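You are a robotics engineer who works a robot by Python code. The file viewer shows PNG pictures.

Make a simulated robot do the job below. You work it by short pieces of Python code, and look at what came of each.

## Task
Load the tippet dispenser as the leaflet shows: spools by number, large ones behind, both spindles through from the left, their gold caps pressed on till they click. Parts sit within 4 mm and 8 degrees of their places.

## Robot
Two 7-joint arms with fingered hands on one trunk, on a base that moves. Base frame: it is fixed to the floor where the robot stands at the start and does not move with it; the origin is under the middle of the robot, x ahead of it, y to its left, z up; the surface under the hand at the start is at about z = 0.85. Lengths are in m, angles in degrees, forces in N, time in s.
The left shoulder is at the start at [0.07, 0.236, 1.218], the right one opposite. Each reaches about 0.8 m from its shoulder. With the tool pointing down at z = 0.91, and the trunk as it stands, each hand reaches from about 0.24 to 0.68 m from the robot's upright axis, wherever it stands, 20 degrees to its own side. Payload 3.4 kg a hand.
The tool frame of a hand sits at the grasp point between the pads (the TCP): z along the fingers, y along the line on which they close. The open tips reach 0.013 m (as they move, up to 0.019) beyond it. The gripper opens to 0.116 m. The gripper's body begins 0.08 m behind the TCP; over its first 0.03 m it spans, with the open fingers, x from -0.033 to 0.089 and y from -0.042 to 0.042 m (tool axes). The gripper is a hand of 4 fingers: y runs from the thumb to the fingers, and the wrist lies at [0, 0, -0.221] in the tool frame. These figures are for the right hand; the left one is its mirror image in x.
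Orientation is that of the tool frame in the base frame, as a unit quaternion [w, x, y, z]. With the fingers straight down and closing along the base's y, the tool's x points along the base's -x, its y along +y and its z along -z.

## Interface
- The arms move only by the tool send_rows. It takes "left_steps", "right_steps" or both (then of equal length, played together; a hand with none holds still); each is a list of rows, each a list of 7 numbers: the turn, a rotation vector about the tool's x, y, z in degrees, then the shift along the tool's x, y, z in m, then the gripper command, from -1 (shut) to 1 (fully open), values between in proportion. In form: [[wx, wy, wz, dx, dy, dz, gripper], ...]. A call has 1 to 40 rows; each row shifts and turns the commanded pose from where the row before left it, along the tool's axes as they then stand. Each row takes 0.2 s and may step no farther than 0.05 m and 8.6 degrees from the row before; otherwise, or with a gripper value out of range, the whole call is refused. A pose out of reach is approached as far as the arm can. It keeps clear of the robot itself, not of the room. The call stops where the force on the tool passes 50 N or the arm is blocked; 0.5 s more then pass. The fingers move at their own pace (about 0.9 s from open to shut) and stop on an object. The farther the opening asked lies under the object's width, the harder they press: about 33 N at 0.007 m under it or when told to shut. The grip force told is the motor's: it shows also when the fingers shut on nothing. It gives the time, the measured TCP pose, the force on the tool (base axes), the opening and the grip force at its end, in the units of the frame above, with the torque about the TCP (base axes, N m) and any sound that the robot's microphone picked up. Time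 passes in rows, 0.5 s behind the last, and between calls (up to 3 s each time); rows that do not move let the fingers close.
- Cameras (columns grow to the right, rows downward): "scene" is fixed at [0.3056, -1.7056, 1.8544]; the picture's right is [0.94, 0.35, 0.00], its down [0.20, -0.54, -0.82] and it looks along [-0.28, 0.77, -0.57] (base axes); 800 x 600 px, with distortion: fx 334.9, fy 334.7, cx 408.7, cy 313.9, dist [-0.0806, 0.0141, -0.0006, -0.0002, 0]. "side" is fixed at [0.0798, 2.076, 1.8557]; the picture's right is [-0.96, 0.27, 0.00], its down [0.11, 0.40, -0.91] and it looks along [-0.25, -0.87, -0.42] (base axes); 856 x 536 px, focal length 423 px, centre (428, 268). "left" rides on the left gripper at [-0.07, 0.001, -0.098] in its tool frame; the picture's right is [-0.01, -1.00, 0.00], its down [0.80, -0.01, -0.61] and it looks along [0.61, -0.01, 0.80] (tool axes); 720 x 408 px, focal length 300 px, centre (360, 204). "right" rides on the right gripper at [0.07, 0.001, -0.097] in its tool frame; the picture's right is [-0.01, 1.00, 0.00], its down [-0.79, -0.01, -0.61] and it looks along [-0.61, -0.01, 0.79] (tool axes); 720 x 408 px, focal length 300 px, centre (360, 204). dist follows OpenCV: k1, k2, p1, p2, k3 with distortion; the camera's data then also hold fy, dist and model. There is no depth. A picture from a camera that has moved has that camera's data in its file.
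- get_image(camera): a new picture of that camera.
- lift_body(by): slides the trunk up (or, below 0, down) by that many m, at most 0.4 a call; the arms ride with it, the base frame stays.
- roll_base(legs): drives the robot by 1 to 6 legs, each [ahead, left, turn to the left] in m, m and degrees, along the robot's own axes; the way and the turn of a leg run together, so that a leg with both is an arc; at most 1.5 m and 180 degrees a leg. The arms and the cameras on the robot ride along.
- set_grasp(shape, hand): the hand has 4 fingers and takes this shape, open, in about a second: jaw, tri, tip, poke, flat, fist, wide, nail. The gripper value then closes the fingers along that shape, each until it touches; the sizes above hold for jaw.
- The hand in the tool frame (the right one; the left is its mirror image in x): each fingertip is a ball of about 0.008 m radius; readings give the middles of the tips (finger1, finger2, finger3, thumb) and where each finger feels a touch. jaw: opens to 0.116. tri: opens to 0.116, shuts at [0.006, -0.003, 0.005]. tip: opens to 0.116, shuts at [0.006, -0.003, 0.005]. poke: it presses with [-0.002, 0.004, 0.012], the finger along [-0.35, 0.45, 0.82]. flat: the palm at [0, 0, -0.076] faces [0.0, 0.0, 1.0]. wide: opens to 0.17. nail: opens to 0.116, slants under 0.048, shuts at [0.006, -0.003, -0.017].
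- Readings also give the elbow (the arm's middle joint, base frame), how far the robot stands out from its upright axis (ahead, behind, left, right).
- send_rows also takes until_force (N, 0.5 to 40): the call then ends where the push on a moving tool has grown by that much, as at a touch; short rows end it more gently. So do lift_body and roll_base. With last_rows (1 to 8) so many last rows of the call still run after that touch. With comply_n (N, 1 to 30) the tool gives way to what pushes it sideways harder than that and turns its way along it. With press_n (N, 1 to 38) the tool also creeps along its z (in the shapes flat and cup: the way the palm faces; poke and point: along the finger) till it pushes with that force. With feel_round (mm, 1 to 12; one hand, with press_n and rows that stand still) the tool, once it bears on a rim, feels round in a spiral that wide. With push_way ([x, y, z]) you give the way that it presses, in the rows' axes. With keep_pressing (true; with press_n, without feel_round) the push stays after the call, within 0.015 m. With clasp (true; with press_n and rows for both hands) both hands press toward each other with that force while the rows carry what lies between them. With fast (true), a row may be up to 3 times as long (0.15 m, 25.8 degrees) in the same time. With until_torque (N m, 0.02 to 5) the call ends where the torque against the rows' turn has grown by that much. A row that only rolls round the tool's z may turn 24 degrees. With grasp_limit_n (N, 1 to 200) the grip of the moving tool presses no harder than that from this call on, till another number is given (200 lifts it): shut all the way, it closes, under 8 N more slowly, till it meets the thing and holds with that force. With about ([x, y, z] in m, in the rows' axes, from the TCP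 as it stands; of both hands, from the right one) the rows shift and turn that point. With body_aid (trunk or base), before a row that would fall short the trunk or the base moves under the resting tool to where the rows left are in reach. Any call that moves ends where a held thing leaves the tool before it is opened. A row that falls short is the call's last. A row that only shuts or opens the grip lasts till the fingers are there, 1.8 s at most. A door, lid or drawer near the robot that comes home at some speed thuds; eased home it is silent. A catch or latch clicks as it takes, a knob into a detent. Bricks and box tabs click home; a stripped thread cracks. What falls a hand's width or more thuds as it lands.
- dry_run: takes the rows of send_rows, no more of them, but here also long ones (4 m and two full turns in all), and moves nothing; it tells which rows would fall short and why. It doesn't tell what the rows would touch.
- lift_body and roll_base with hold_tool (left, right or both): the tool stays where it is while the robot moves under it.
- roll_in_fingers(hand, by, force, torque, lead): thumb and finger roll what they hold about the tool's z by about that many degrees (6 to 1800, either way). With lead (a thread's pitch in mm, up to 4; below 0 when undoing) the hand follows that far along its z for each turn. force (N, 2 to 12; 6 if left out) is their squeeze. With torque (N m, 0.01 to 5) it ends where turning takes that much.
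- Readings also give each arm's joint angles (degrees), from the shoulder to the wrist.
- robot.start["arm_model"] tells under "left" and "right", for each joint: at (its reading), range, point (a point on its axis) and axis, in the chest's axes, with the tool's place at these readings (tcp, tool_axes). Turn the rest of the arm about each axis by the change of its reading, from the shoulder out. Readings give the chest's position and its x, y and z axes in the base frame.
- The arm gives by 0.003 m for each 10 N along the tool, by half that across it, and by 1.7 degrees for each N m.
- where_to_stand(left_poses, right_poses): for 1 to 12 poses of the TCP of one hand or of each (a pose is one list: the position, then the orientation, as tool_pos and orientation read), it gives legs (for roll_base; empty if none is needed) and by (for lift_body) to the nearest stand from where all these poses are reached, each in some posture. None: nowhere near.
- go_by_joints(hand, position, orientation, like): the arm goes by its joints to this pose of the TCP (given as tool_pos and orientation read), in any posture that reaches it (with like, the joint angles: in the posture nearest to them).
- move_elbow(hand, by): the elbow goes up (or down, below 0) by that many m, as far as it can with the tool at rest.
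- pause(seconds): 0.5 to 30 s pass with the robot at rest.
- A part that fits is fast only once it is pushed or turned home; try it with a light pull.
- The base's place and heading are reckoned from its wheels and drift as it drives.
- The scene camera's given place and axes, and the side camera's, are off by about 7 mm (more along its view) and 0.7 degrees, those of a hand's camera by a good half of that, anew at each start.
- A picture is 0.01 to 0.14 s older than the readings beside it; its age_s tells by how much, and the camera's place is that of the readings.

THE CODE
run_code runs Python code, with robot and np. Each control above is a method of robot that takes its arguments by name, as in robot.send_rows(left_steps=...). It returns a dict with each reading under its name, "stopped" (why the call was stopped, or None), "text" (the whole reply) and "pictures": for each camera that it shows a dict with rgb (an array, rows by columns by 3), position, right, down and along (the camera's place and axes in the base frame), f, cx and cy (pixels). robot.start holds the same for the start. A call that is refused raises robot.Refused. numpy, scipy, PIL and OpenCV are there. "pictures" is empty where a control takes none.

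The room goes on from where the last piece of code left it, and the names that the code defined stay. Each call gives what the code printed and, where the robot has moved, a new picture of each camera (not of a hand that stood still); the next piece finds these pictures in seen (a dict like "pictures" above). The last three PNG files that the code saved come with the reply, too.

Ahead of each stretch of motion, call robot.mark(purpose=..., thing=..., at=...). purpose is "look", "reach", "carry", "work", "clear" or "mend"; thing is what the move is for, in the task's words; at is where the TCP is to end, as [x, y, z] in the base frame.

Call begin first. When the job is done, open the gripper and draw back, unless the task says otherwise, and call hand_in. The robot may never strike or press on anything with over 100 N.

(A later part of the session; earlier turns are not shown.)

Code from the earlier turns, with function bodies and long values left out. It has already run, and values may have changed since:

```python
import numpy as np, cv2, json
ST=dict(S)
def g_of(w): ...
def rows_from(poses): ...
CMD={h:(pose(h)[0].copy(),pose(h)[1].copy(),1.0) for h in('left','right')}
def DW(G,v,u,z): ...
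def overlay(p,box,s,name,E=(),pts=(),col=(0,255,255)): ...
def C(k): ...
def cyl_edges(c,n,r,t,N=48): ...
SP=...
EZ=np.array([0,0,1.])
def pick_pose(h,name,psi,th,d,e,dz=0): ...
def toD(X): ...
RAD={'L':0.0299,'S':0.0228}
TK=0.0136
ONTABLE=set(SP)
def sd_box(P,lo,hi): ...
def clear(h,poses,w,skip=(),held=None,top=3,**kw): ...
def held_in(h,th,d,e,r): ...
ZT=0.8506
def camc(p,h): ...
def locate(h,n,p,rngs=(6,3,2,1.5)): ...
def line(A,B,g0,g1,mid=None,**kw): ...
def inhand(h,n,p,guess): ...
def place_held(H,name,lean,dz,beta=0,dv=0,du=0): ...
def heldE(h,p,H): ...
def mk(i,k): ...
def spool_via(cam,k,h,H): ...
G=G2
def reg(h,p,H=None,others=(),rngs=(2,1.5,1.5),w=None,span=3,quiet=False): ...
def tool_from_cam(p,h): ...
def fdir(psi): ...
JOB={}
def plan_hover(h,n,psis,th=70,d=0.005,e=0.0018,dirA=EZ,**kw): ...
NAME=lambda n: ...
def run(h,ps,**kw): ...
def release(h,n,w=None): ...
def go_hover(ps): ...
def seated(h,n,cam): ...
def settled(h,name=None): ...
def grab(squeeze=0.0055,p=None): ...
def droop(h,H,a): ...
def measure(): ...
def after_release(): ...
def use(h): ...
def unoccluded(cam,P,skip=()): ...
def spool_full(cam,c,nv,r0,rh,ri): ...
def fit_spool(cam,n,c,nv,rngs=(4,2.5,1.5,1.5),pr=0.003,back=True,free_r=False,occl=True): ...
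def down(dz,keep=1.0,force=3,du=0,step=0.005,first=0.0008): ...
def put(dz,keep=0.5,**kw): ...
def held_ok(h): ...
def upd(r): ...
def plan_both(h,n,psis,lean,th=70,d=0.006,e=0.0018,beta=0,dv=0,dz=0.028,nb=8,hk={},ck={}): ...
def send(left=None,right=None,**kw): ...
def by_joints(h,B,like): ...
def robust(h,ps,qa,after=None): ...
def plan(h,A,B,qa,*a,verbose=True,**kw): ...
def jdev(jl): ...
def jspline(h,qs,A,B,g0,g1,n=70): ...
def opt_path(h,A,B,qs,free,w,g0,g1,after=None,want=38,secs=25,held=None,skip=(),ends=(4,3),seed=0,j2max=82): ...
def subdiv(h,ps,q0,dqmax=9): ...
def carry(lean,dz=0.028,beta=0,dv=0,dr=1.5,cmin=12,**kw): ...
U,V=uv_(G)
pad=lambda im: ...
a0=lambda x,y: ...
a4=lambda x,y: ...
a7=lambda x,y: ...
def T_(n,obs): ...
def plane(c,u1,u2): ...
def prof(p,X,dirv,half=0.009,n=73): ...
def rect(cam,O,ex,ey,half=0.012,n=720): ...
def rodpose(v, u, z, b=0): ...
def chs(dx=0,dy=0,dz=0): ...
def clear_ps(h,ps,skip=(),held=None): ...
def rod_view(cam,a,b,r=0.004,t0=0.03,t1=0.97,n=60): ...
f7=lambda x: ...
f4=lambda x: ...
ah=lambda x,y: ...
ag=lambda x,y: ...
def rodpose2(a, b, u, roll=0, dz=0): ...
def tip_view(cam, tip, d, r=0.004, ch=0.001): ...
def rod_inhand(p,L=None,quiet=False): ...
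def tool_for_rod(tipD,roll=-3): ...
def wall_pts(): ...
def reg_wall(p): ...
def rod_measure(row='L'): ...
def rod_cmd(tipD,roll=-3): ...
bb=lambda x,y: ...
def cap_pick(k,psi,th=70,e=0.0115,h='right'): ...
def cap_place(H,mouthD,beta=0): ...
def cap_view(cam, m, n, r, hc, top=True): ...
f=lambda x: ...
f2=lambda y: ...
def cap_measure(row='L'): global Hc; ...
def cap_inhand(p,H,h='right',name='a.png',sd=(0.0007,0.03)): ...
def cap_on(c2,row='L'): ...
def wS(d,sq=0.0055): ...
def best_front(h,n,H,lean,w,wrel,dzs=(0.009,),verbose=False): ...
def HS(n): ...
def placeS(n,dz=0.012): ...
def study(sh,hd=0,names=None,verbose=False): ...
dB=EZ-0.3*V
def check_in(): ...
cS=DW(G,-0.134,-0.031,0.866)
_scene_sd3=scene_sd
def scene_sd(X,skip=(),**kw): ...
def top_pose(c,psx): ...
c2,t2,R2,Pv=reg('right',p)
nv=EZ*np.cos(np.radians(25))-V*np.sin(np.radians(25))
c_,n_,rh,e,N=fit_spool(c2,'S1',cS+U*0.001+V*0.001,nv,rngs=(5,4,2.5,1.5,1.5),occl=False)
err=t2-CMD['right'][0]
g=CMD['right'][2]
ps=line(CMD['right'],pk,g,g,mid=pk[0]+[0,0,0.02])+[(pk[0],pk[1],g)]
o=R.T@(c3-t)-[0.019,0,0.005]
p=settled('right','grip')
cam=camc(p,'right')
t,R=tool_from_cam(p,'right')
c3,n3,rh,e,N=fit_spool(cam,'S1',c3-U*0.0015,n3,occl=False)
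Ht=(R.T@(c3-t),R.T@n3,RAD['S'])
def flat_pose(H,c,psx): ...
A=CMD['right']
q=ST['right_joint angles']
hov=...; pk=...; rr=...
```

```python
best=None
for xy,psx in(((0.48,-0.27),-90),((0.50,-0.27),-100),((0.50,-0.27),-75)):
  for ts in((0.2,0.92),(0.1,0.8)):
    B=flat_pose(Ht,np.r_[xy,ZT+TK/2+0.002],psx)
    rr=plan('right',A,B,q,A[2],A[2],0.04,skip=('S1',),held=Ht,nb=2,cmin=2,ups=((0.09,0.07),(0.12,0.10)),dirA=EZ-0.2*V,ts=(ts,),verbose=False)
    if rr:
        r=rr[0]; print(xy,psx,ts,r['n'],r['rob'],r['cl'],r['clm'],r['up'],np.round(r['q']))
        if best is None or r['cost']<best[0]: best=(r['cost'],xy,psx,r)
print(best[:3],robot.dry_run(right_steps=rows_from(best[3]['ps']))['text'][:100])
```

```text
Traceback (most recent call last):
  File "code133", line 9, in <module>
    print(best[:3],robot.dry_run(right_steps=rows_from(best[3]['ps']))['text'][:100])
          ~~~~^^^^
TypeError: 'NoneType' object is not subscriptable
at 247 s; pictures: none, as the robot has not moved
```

```python
cand=[]
for xy,psx in(((0.48,-0.27),-90),((0.50,-0.28),-100),((0.50,-0.28),-75)):
  for ts in((0.2,0.92),(0.1,0.8)):
   for dA,up in((EZ-0.3*V,(0.12,0.10)),(EZ-0.5*V,(0.11,0.12))):
    B=flat_pose(Ht,np.r_[xy,ZT+TK/2+0.002],psx)
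    rr=plan('right',A,B,q,A[2],A[2],0.04,skip=('S1',),held=Ht,nb=1,cmin=-20,ups=(up,),dirA=dA,ts=(ts,),verbose=False)
    if rr:
        r=rr[0]; print(len(cand),xy,psx,ts,r['n'],r['rob'][1:],r['cl'],r['clm'],r['up'],np.round(r['q'])); cand.append((xy,psx,r))
```

```text
0 (0.48, -0.27) -90 (0.2, 0.92) 16 (12, 8, 27) (-3.5, 'endR') (-3.5, 'endR') (0.12, 0.1) [  88.   75. -115.  111.  -77.   53.   26.]
1 (0.48, -0.27) -90 (0.2, 0.92) 16 (11, 9, 27) (-0.2, 'table') (3.2, 'endR') (0.11, 0.12) [  88.   75. -115.  111.  -77.   53.   26.]
2 (0.48, -0.27) -90 (0.1, 0.8) 16 (13, 7, 26) (-0.2, 'table') (2.3, 'endR') (0.12, 0.1) [  87.   75. -114.  111.  -78.   53.   26.]
3 (0.48, -0.27) -90 (0.1, 0.8) 16 (11, 7, 26) (-0.2, 'table') (8.2, 'endR') (0.11, 0.12) [  87.   75. -114.  111.  -77.   53.   26.]
4 (0.5, -0.28) -100 (0.2, 0.92) 17 (13, 8, 27) (-8.6, 'endR') (-8.6, 'endR') (0.12, 0.1) [  87.   75. -114.  109.  -78.   51.   34.]
5 (0.5, -0.28) -100 (0.2, 0.92) 17 (11, 8, 27) (-2.6, 'endR') (-2.6, 'endR') (0.11, 0.12) [  87.   75. -114.  109.  -78.   51.   34.]
6 (0.5, -0.28) -100 (0.1, 0.8) 17 (13, 7, 27) (-3.2, 'endR') (-3.2, 'endR') (0.12, 0.1) [  86.   75. -113.  109.  -78.   51.   34.]
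7 (0.5, -0.28) -100 (0.1, 0.8) 17 (11, 7, 27) (-0.2, 'table') (2.6, 'endR') (0.11, 0.12) [  87.   75. -113.  109.  -78.   51.   34.]
8 (0.5, -0.28) -75 (0.2, 0.92) 14 (14, 9, 23) (-7.4, 'endR') (-7.4, 'endR') (0.12, 0.1) [  88.   69. -114.  101.  -70.   60.    7.]
9 (0.5, -0.28) -75 (0.2, 0.92) 14 (12, 9, 23) (-2.3, 'endR') (-2.3, 'endR') (0.11, 0.12) [  88.   69. -114.  101.  -70.   60.    7.]
10 (0.5, -0.28) -75 (0.1, 0.8) 14 (15, 7, 23) (-3.5, 'endR') (-3.5, 'endR') (0.12, 0.1) [  87.   69. -113.  101.  -71.   60.    7.]
11 (0.5, -0.28) -75 (0.1, 0.8) 14 (14, 8, 23) (-0.2, 'table') (2.1, 'endR') (0.11, 0.12) [  87.   69. -113.  101.  -71.   60.    7.]
at 247 s; pictures: none, as the robot has not moved
```

```python
cand=[]
for xy,psx in(((0.48,-0.28),-90),((0.48,-0.29),-75)):
  for ts in((0.1,0.8),):
   for dA,dB_,up in((EZ-0.3*V,EZ-0.6*V,(0.11,0.10)),(EZ-0.3*V-0.3*U,EZ-0.9*V,(0.10,0.09)),(EZ-0.4*V,EZ-0.5*V-0.3*U,(0.11,0.11))):
    B=flat_pose(Ht,np.r_[xy,ZT+TK/2+0.002],psx)
    rr=plan('right',A,B,q,A[2],A[2],0.04,skip=('S1',),held=Ht,nb=1,cmin=-20,ups=(up,),dirA=dA,dirB=dB_,ts=(ts,),verbose=False)
    if rr:
        r=rr[0]; print(len(cand),xy,psx,ts,r['n'],r['rob'][1:],r['cl'],r['clm'],r['up'],np.round(r['q']),robot.dry_run(right_steps=rows_from(r['ps']))['text'][:30]); cand.append((xy,psx,r))
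```

```text
0 (0.48, -0.28) -90 (0.1, 0.8) 16 (9, 7, 27) (-0.2, 'table') (14.3, 'endF') (0.11, 0.1) [  88.   76. -115.  110.  -76.   54.   24.] every row is in reach
right fi
1 (0.48, -0.28) -90 (0.1, 0.8) 16 (7, 8, 29) (-0.2, 'table') (7.0, 'endF') (0.1, 0.09) [  88.   76. -115.  110.  -76.   54.   24.] every row is in reach
right fi
2 (0.48, -0.28) -90 (0.1, 0.8) 16 (8, 8, 28) (-0.2, 'table') (17.7, 'endF') (0.11, 0.11) [  88.   76. -115.  110.  -76.   54.   24.] every row is in reach
right fi
3 (0.48, -0.29) -75 (0.1, 0.8) 14 (11, 8, 25) (-0.2, 'table') (14.2, 'endF') (0.11, 0.1) [  88.   73. -115.  105.  -72.   60.    6.] every row is in reach
right fi
4 (0.48, -0.29) -75 (0.1, 0.8) 14 (9, 8, 27) (-0.2, 'table') (6.3, 'endF') (0.1, 0.09) [  89.   73. -116.  105.  -72.   60.    6.] every row is in reach
right fi
5 (0.48, -0.29) -75 (0.1, 0.8) 15 (9, 8, 27) (-0.2, 'table') (17.6, 'endF') (0.11, 0.11) [  89.   73. -115.  105.  -72.   60.    6.] every row is in reach
right fi
at 247 s; pictures: scene, side
```

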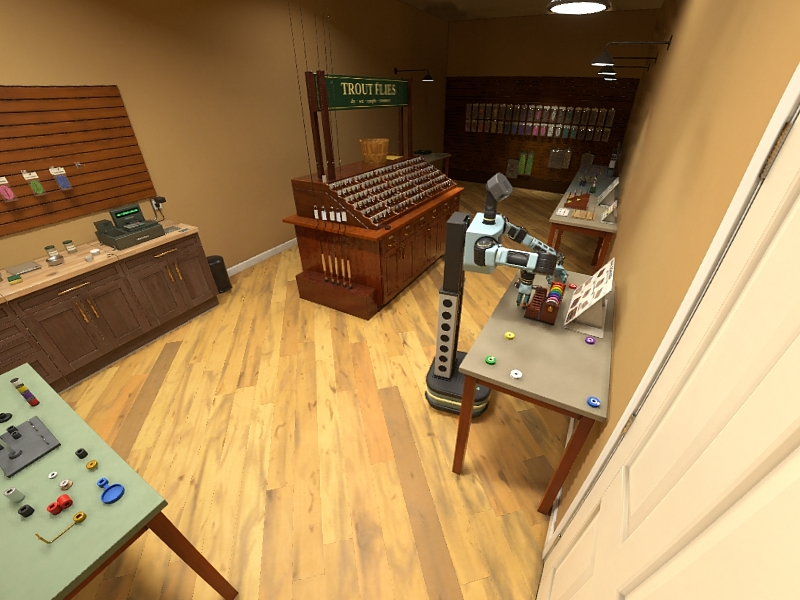

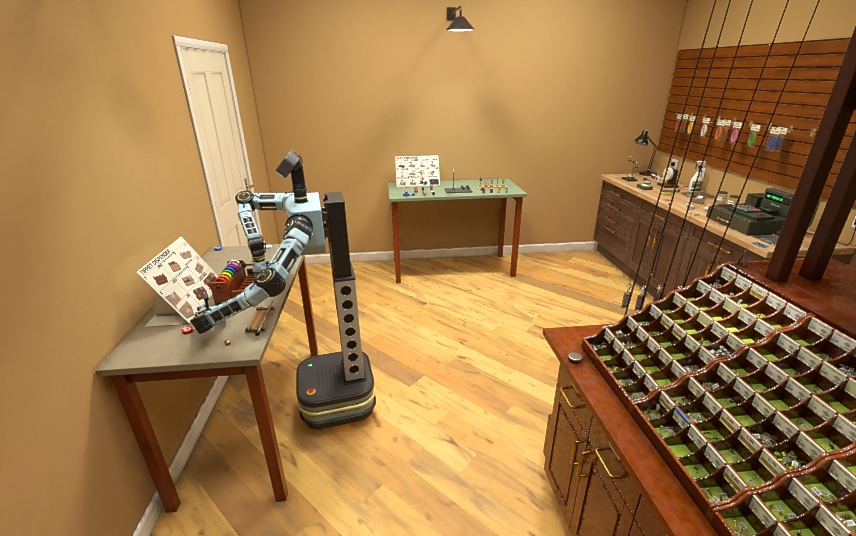

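```python
xy,psx,rp=cand[2]; ps=rp['ps']
robot.mark(purpose='mend',thing=NAME('S1'),at=ps[-1][0].tolist()); r=run('right',ps)
p=settled('right','set'); cam=camc(p,'right'); t,R=tool_from_cam(p,'right'); c3,n3,rh,e,N=fit_spool(cam,'S1',t+R@Ht[0],R@Ht[1],occl=False); print(c3,n3,e,N)
tc=ST.get('right_touch')
if tc and tc[0] is not None and c3[2]<ZT+TK/2+0.005:
    A=CMD['right']; r=send(right=[A,(A[0],A[1],g_of(0.058))]); SP['S1']=tuple(c3[:2]); ONTABLE.add('S1')
    p=settled('right','set'); x=locate('right','S1',p); SP['S1']=tuple(x[:2]); overlay(camc(p,'right'),(200,40,520,280),3,'a.png',cyl_edges(x[:3]-[0,0,TK/2],EZ,RAD['S'],TK))
```

```text
right t 250.9 stopped None pos [ 0.4832 -0.267   0.8721] err mm [ 1.9 -1.5  1.2] deg [-0.1 -0.1  0. ] F [-0.8, 0.4, 3.1] open 0.0373 grip 5.0 q [95.6, 75.5, -123.2, 110.7, -75.0, 52.3, 23.8]
   > right_touch: [[0.0189, 0.0241, 0.0054], -, -, [0.0204, -0.0246, 0.0096]]
[ 0.4809 -0.2829  0.8615] [-0.0004  0.0045  1.    ] 0.13036878020632514 233
right t 252.3 stopped None pos [ 0.4831 -0.2668  0.8717] err mm [ 1.8 -1.3  0.8] deg [-0.2 -0.2  0. ] F [1.2, -0.2, 1.7] open 0.0612 grip 0.0 q [95.6, 75.5, -123.2, 110.9, -75.3, 52.2, 24.0]
   > right_touch: [-, -, -, [0.0248, -0.0446, 0.0131]]
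locate S1 [ 0.4804 -0.2826  0.8653  0.0117] was [ 0.4809 -0.2829] 0.09 120
at 252 s; pictures: scene, right, side, a.png
```

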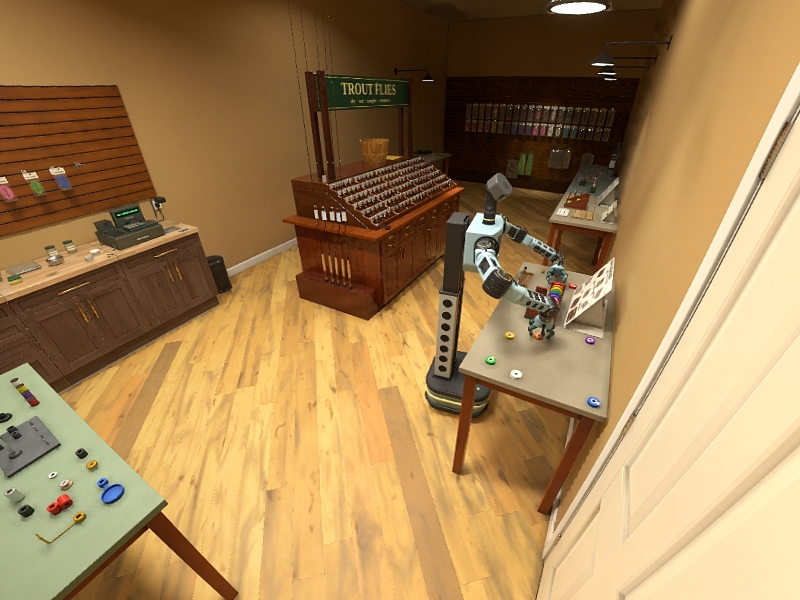

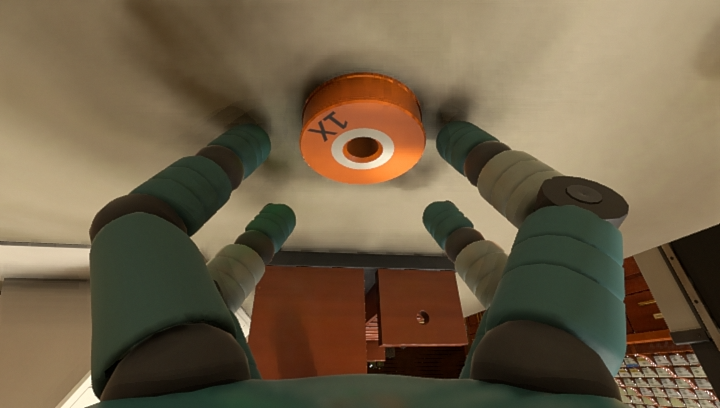

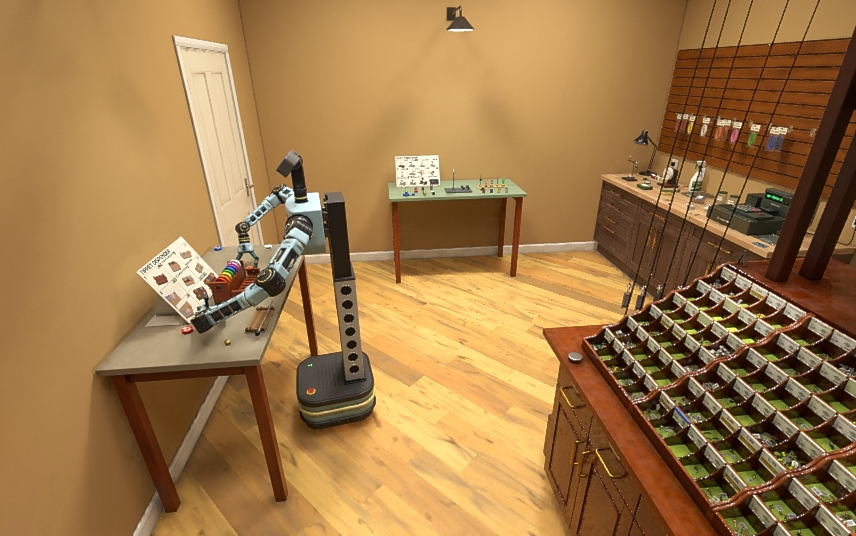

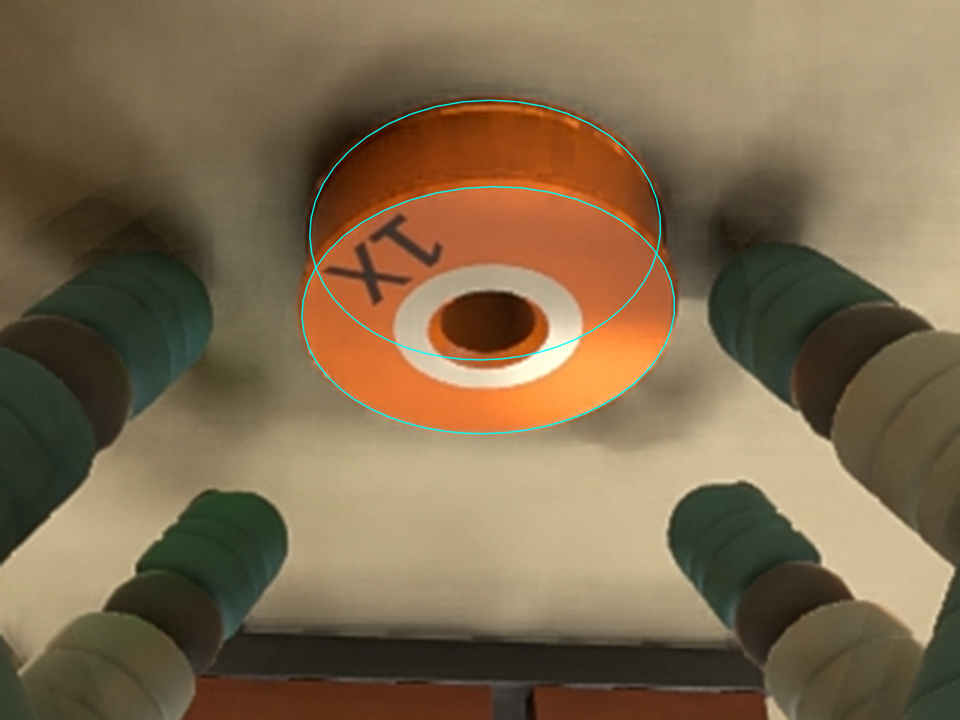

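```python
for th in(75,78):
    for d in(0.003,0.004):
        H_=held_in('right',th,d,0.0015,RAD['S']); print(th,d,[(b,dv,clear('right',[place_held(H_,'S1',-1,0.010,b,dv)],0.04,('S1',),top=2)) for b,dv in((12,-0.006),(14,-0.006))])
ps=plan_both('right','S1',(95,105,115),-1,th=76,d=0.004,e=0.0022,beta=13,dv=-0.006,dz=0.024,nb=3,hk=dict(cmin=2,ups=(0.07,0.10),ts=((0.15,0.92),)),ck=dict(cmin=10,dirB=dB,ups=(0.14,0.18)))
print(clear_ps('right',ps[1:]),clear_ps('right',ps[4:-3])); go_hover(ps)
```

```text
75 0.003 [(12, -0.006, [(2.1, 'front'), (4.6, 'pL3')]), (14, -0.006, [(1.1, 'front'), (6.3, 'rear')])]
75 0.004 [(12, -0.006, [(3.0, 'front'), (5.1, 'pL3')]), (14, -0.006, [(2.0, 'front'), (6.7, 'rear')])]
78 0.003 [(12, -0.006, [(3.8, 'front'), (5.9, 'rear')]), (14, -0.006, [(2.8, 'front'), (7.4, 'rear')])]
78 0.004 [(12, -0.006, [(4.7, 'front'), (6.4, 'rear')]), (14, -0.006, [(3.7, 'front'), (8.0, 'rear')])]
 psi 95 (55.4, 'S2') go n 25 m 25 j3 (25.6, 'S1') [  64   63 -113   63   -3   85  134] | carry n 28 m 23 j6 [  99   14 -112  116 -109   63  117]
 psi 105 (66.9, 'S2') go n 25 m 20 j6 (25.7, 'S1') [  64   55 -112   52   -8   95  133] | carry n 27 m 20 j6 [ 100   13 -113  116 -109   62  117]
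 psi 115 (75.3, 'S2') go n 24 m 9 j6 (25.0, 'S1') [  64   45 -113   39  -12  106  130] | carry n 26 m 9 j6 [ 101   13 -114  116 -108   60  117]
chose 95 25
(8.1, 'S1', 0) (25.6, 'S1', 0)
right t 258.0 stopped None pos [ 0.4825 -0.2945  0.9072] err mm [ 1.2 -1.7 -0. ] deg [-0.1  0.1  0.2] F [0.1, 0.9, 0.4] open 0.0576 grip 0.0 q [77.4, 66.3, -125.6, 69.7, -0.1, 84.3, 134.3]
locate S1 [ 0.4797 -0.2833  0.8628  0.0117] was [ 0.4804 -0.2826] 0.09 120
at 258 s; pictures: scene, right, side, a.png
```

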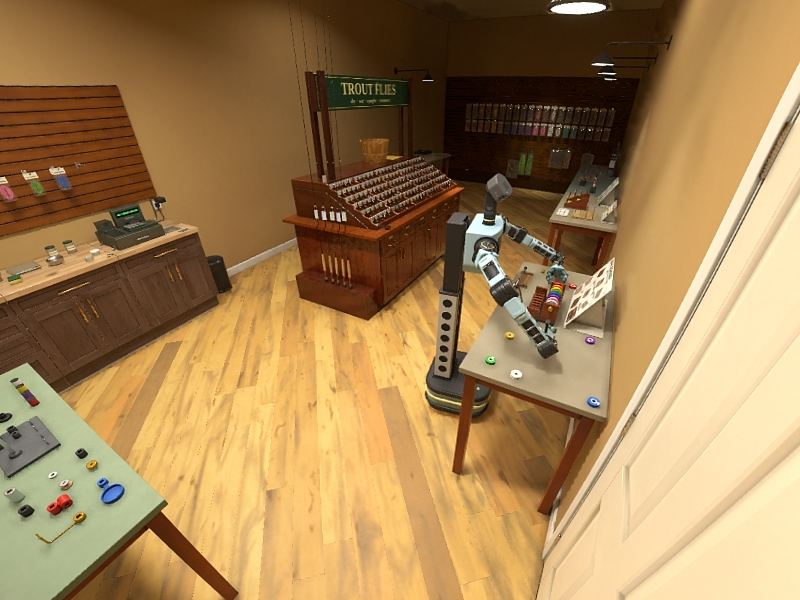

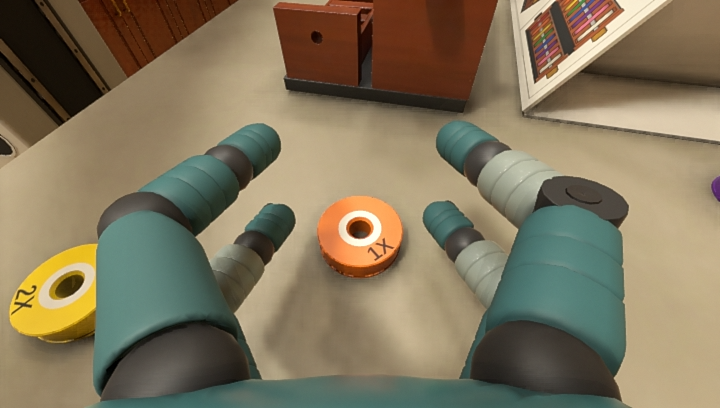

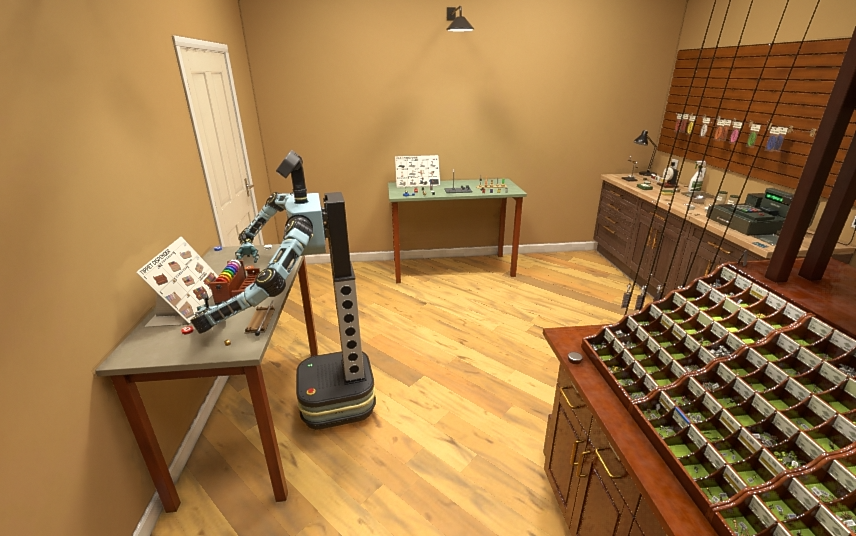

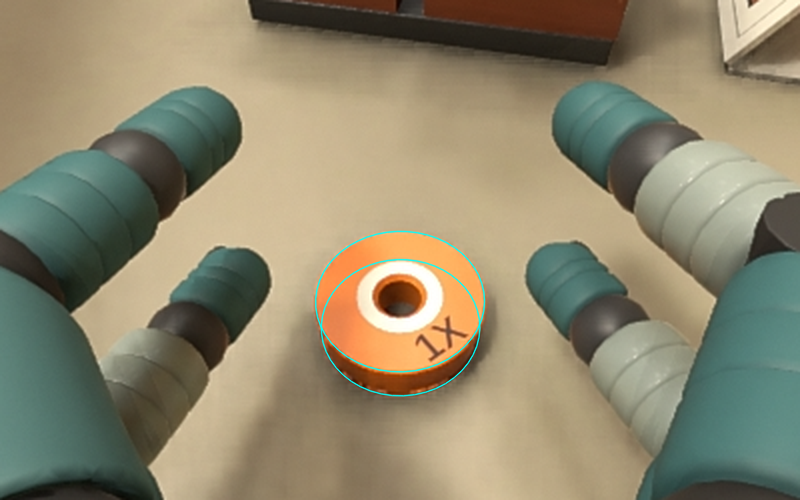

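```python
JOB['d']=0.0032; r=grab(0.0085); print(held_ok('right'))
```

```text
locate S1 [ 0.4797 -0.2833  0.8628  0.0117] was [ 0.4804 -0.2826] 0.09 120
hover true-aim mm [-1.2 -2.1 -0.2]
right t 260.7 stopped None pos [ 0.481  -0.2881  0.8784] err mm [ 0.4 -2.4 -0.1] deg [-0.2  0.1  0.2] F [-0.9, -0.3, 0.9] open 0.0353 grip 0.0 q [72.1, 62.1, -124.9, 65.0, 2.3, 84.2, 130.7]
   > right_touch: [-, [-0.0174, 0.0219, 0.0072], [-0.0186, -0.0228, 0.0073], -]
[[0.0188, 0.0248, 0.0047], [-0.0184, 0.0275, 0.0054], [-0.0192, -0.0273, 0.0041], [0.019, -0.0255, 0.0055]]
in hand: th 66.6 side -0.3 d 3.1 e 1.4 y 0.7 fit 0.38/163
True
at 261 s; pictures: scene, right, side, a.png
```

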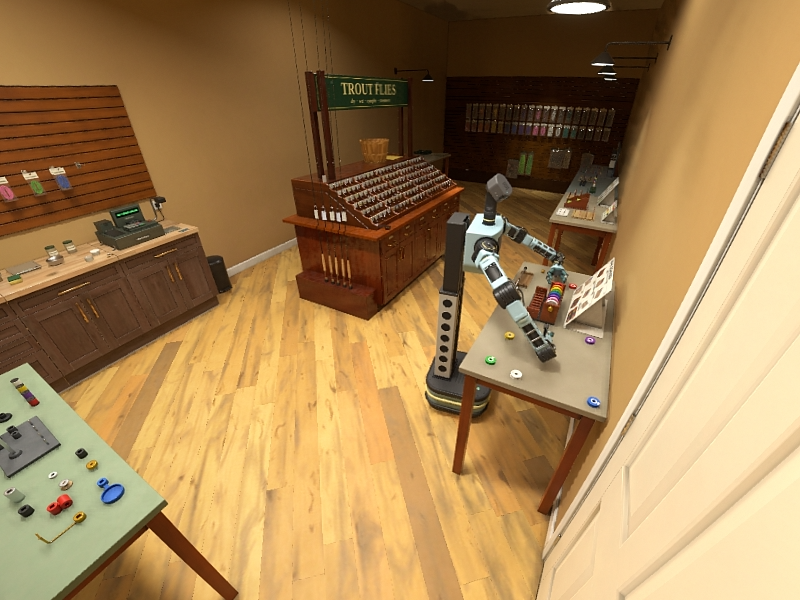

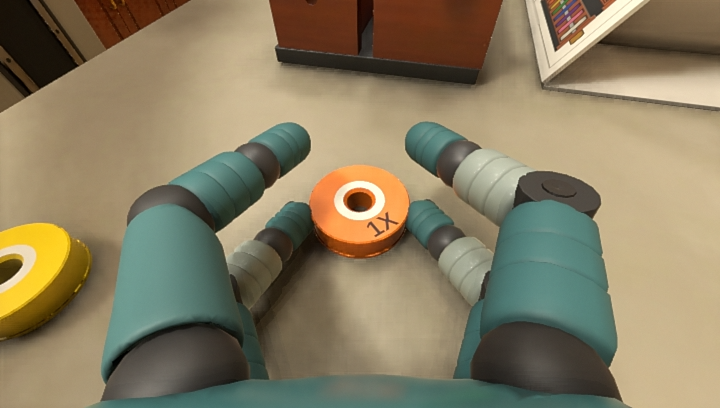

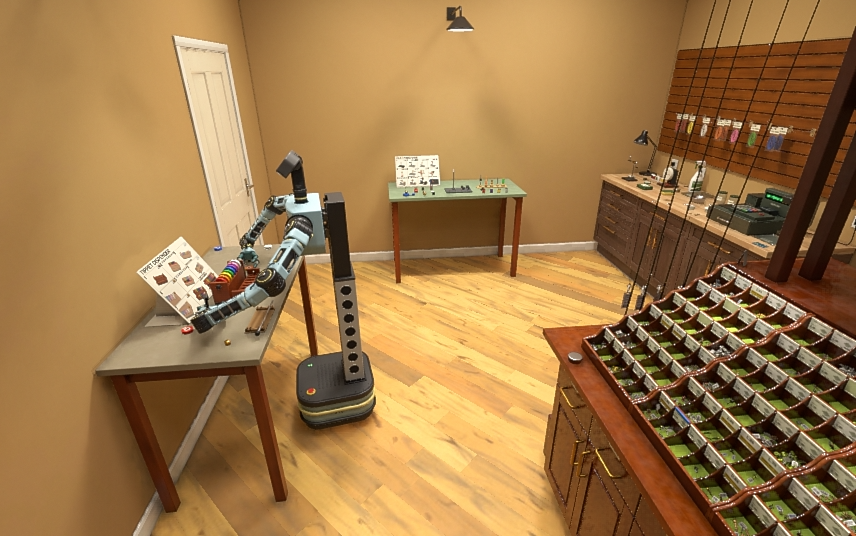

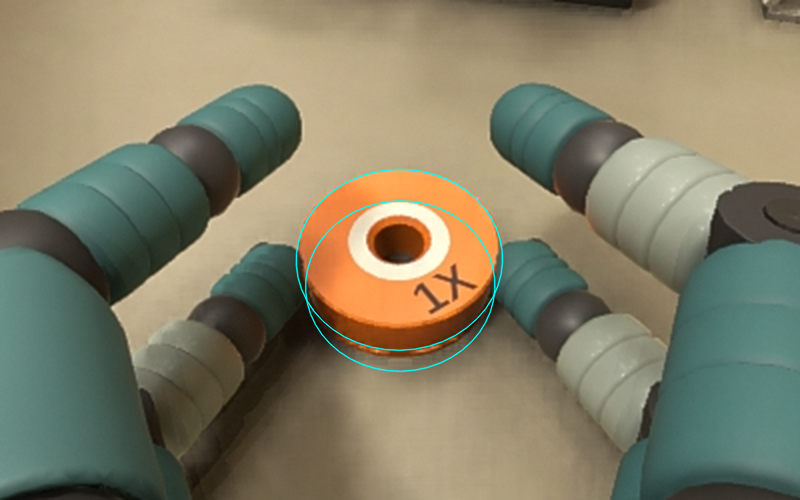

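```python
_inhand=inhand
def inhand(h,n,p,guess,dds=(0,0.003,-0.002)):
    cam=camc(p,h); t,R=tool_from_cam(p,h); f=np.array([0,0,1.])-guess[1]*guess[1][2]; f/=np.linalg.norm(f); best=None
    for dd in dds:
        c,nv,rh,e,N=fit_spool(cam,n,t+R@(guess[0]+f*dd),R@guess[1],occl=False); sc=N-150*e
        if best is None or sc>best[0]: best=(sc,c,nv)
    return _inhand(h,n,p,(R.T@(best[1]-t),R.T@best[2],guess[2]))
p=settled('right','grip'); JOB['H']=inhand('right','S1',p,held_in('right',76,0.004,0.002,RAD['S'])); t,R=tool_from_cam(p,'right')
print('spool now',t+R@JOB['H'][0],'was',SP['S1'],'true-aim',np.round((t-CMD['right'][0])*1e3,1),JOB['w'])
overlay(camc(p,'right'),(260,130,460,290),5,'a.png',heldE('right',p,JOB['H']),[t+R@np.array(x) for x in ST['right_fingertips']])
```

```text
in hand: th 76.3 side -0.1 d 7.2 e 2.4 y 0.6 fit 0.12/224
spool now [ 0.4813 -0.281   0.8566] was (np.float64(0.4797045438549259), np.float64(-0.2832731106656041)) true-aim [ 0.7 -2.7  0.2] 0.035761098562837365
at 261 s; pictures: a.png
```

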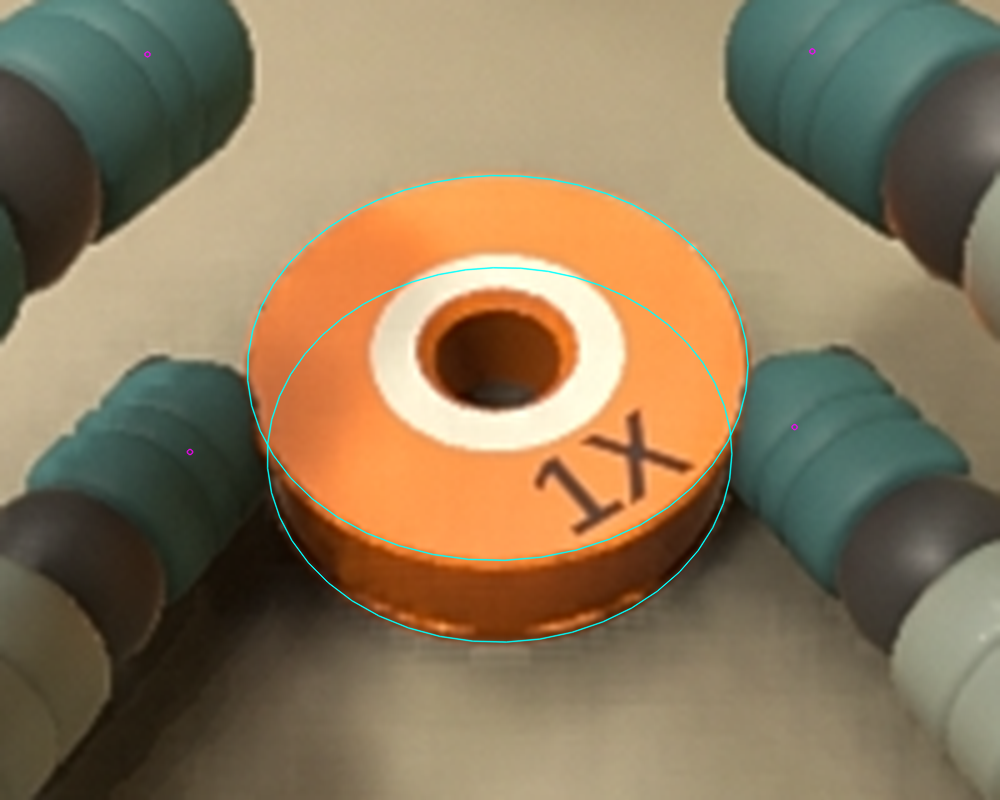

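```python
A=CMD['right']; f_=fdir(JOB['psi']); P1=A[0]+f_*0.0050-EZ*0.0004
robot.mark(purpose='mend',thing=NAME('S1'),at=P1.tolist()); r=send(right=[A,(A[0],A[1],g_of(0.052)),(P1,A[1],g_of(0.052))])
p=settled('right','near'); H=inhand('right','S1',p,held_in('right',76,0.002,0.002,RAD['S']),dds=(0,0.003,-0.003)); t,R=tool_from_cam(p,'right'); print('spool now',t+R@H[0],'true-aim',np.round((t-CMD['right'][0])*1e3,1))
overlay(camc(p,'right'),(260,130,460,290),5,'a.png',heldE('right',p,H),[t+R@np.array(x) for x in ST['right_fingertips']])
```

```text
right t 262.0 stopped None pos [ 0.4802 -0.2821  0.8777] err mm [ 0.  -1.4 -0.4] deg [-0.2  0.1  0.2] F [-1.6, 0.2, 0.8] open 0.0509 grip 0.0 q [72.2, 62.2, -124.8, 66.2, 2.2, 83.2, 130.7]
in hand: th 76.6 side -0.0 d 1.7 e 1.5 y 1.3 fit 0.11/223
spool now [ 0.4822 -0.2804  0.856 ] true-aim [ 1.  -1.8 -0.9]
at 262 s; pictures: scene, right, side, a.png
```

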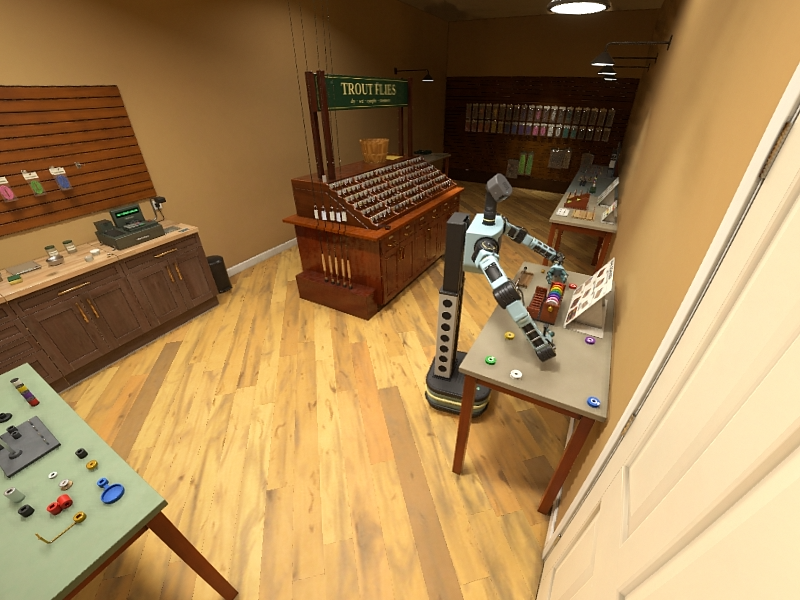

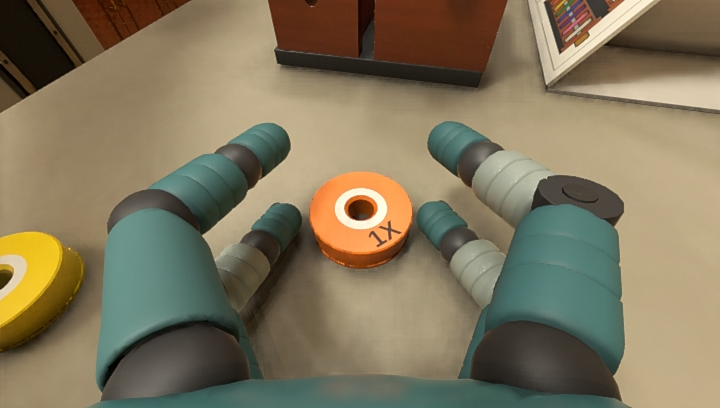

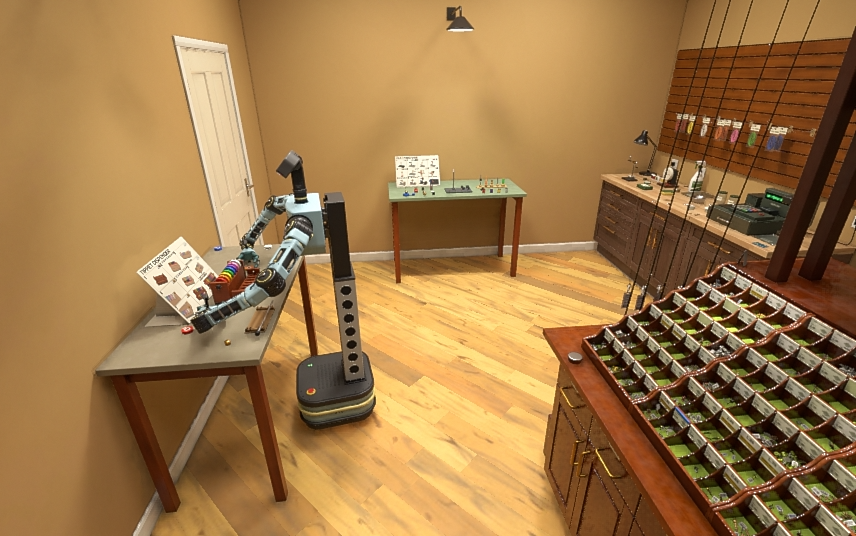

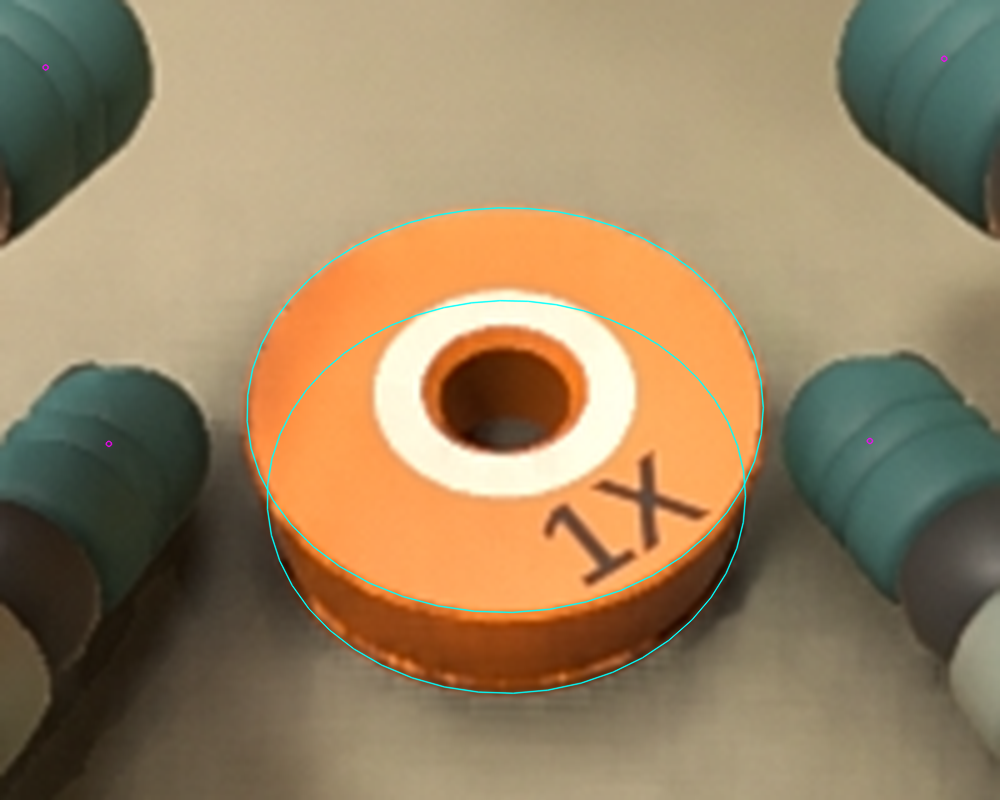

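```python
A=CMD['right']; JOB['w']=0.0362; r=send(right=[A,(A[0],A[1],g_of(JOB['w']))]); print(ST['right_fingertips'])
p=settled('right','grip'); JOB['H']=inhand('right','S1',p,H); t,R=tool_from_cam(p,'right')
overlay(camc(p,'right'),(260,110,460,290),5,'a.png',heldE('right',p,JOB['H']),[t+R@np.array(x) for x in ST['right_fingertips']])
```

```text
right t 263.2 stopped None pos [ 0.4803 -0.2823  0.8777] err mm [ 0.1 -1.6 -0.4] deg [-0.2  0.1  0.2] F [-0.6, 0.5, 0.5] open 0.0375 grip 0.0 q [72.2, 62.2, -124.8, 66.1, 2.2, 83.2, 130.7]
   > right_touch: [-, [-0.0183, 0.0211, 0.006], [-0.0176, -0.0225, 0.0073], -]
[[0.0189, 0.0246, 0.004], [-0.0187, 0.0295, 0.0045], [-0.0195, -0.0293, 0.0051], [0.0184, -0.0248, 0.0041]]
in hand: th 76.5 side 0.0 d 2.8 e 1.6 y 0.8 fit 0.12/222
at 263 s; pictures: scene, right, side, a.png
```

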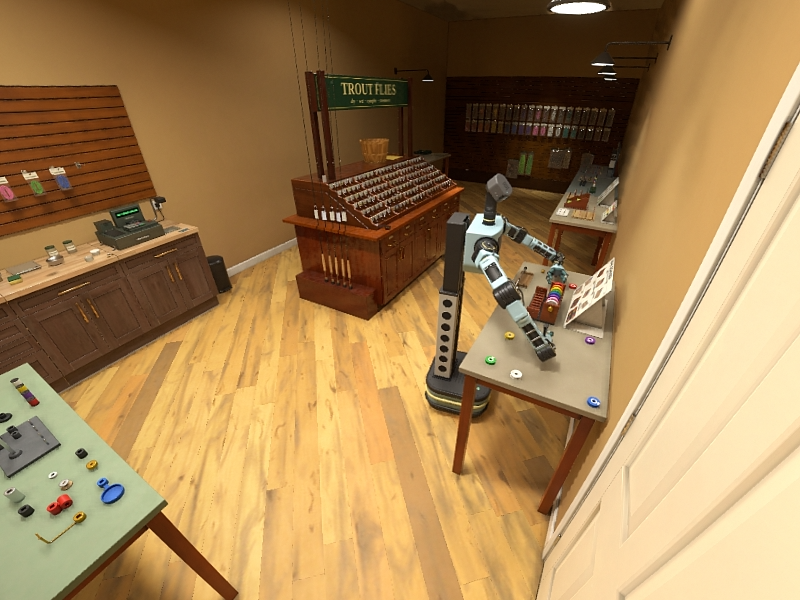

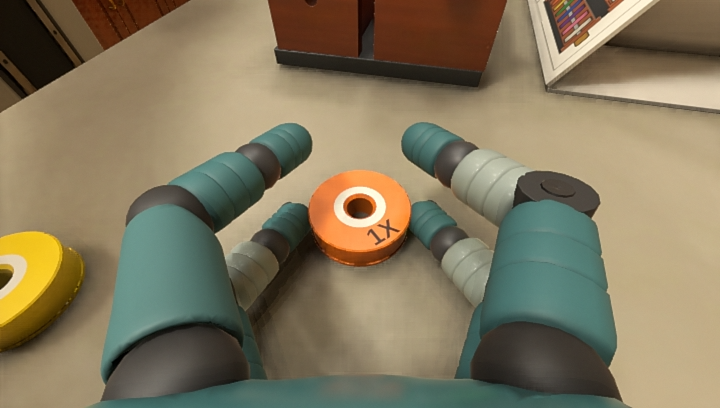

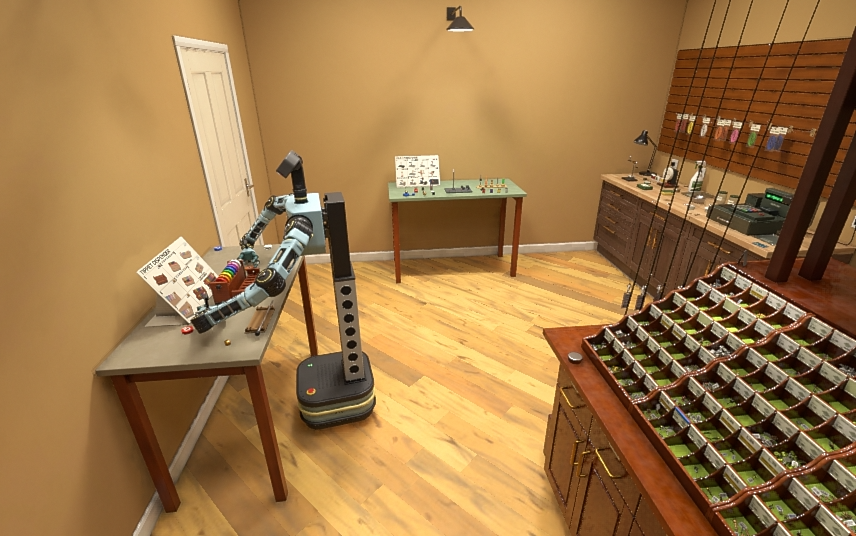

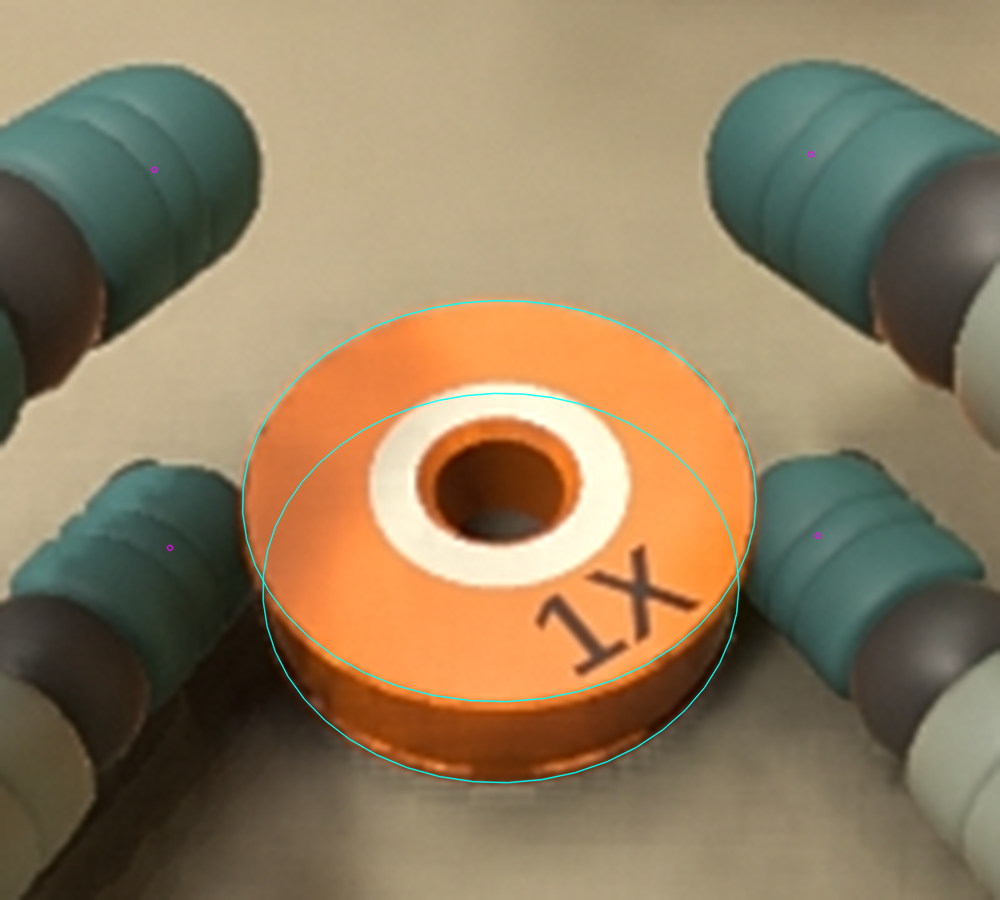

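```python
A=CMD['right']; JOB['w']=0.0325; r=send(right=[A,(A[0],A[1],g_of(JOB['w']))]); print(ST['right_fingertips'])
p=settled('right','grip'); JOB['H']=inhand('right','S1',p,JOB['H']); t,R=tool_from_cam(p,'right')
overlay(camc(p,'right'),(260,110,460,290),5,'a.png',heldE('right',p,JOB['H']),[t+R@np.array(x) for x in ST['right_fingertips']])
```

```text
right t 265.0 stopped None pos [ 0.4803 -0.2823  0.8777] err mm [ 0.1 -1.6 -0.4] deg [-0.2  0.1  0.1] F [0.4, -0.5, 0.7] open 0.0341 grip 0.1 q [72.2, 62.2, -124.8, 66.1, 2.2, 83.2, 130.7]
   > right_touch: [-, [-0.0182, 0.0216, 0.0075], [-0.018, -0.0225, 0.007], -]
[[0.0186, 0.0242, 0.0044], [-0.0193, 0.0279, 0.0053], [-0.0193, -0.0281, 0.0047], [0.0192, -0.0241, 0.0039]]
in hand: th 76.1 side -0.2 d 4.6 e 2.1 y 0.8 fit 0.11/225
at 265 s; pictures: scene, right, side, a.png
```

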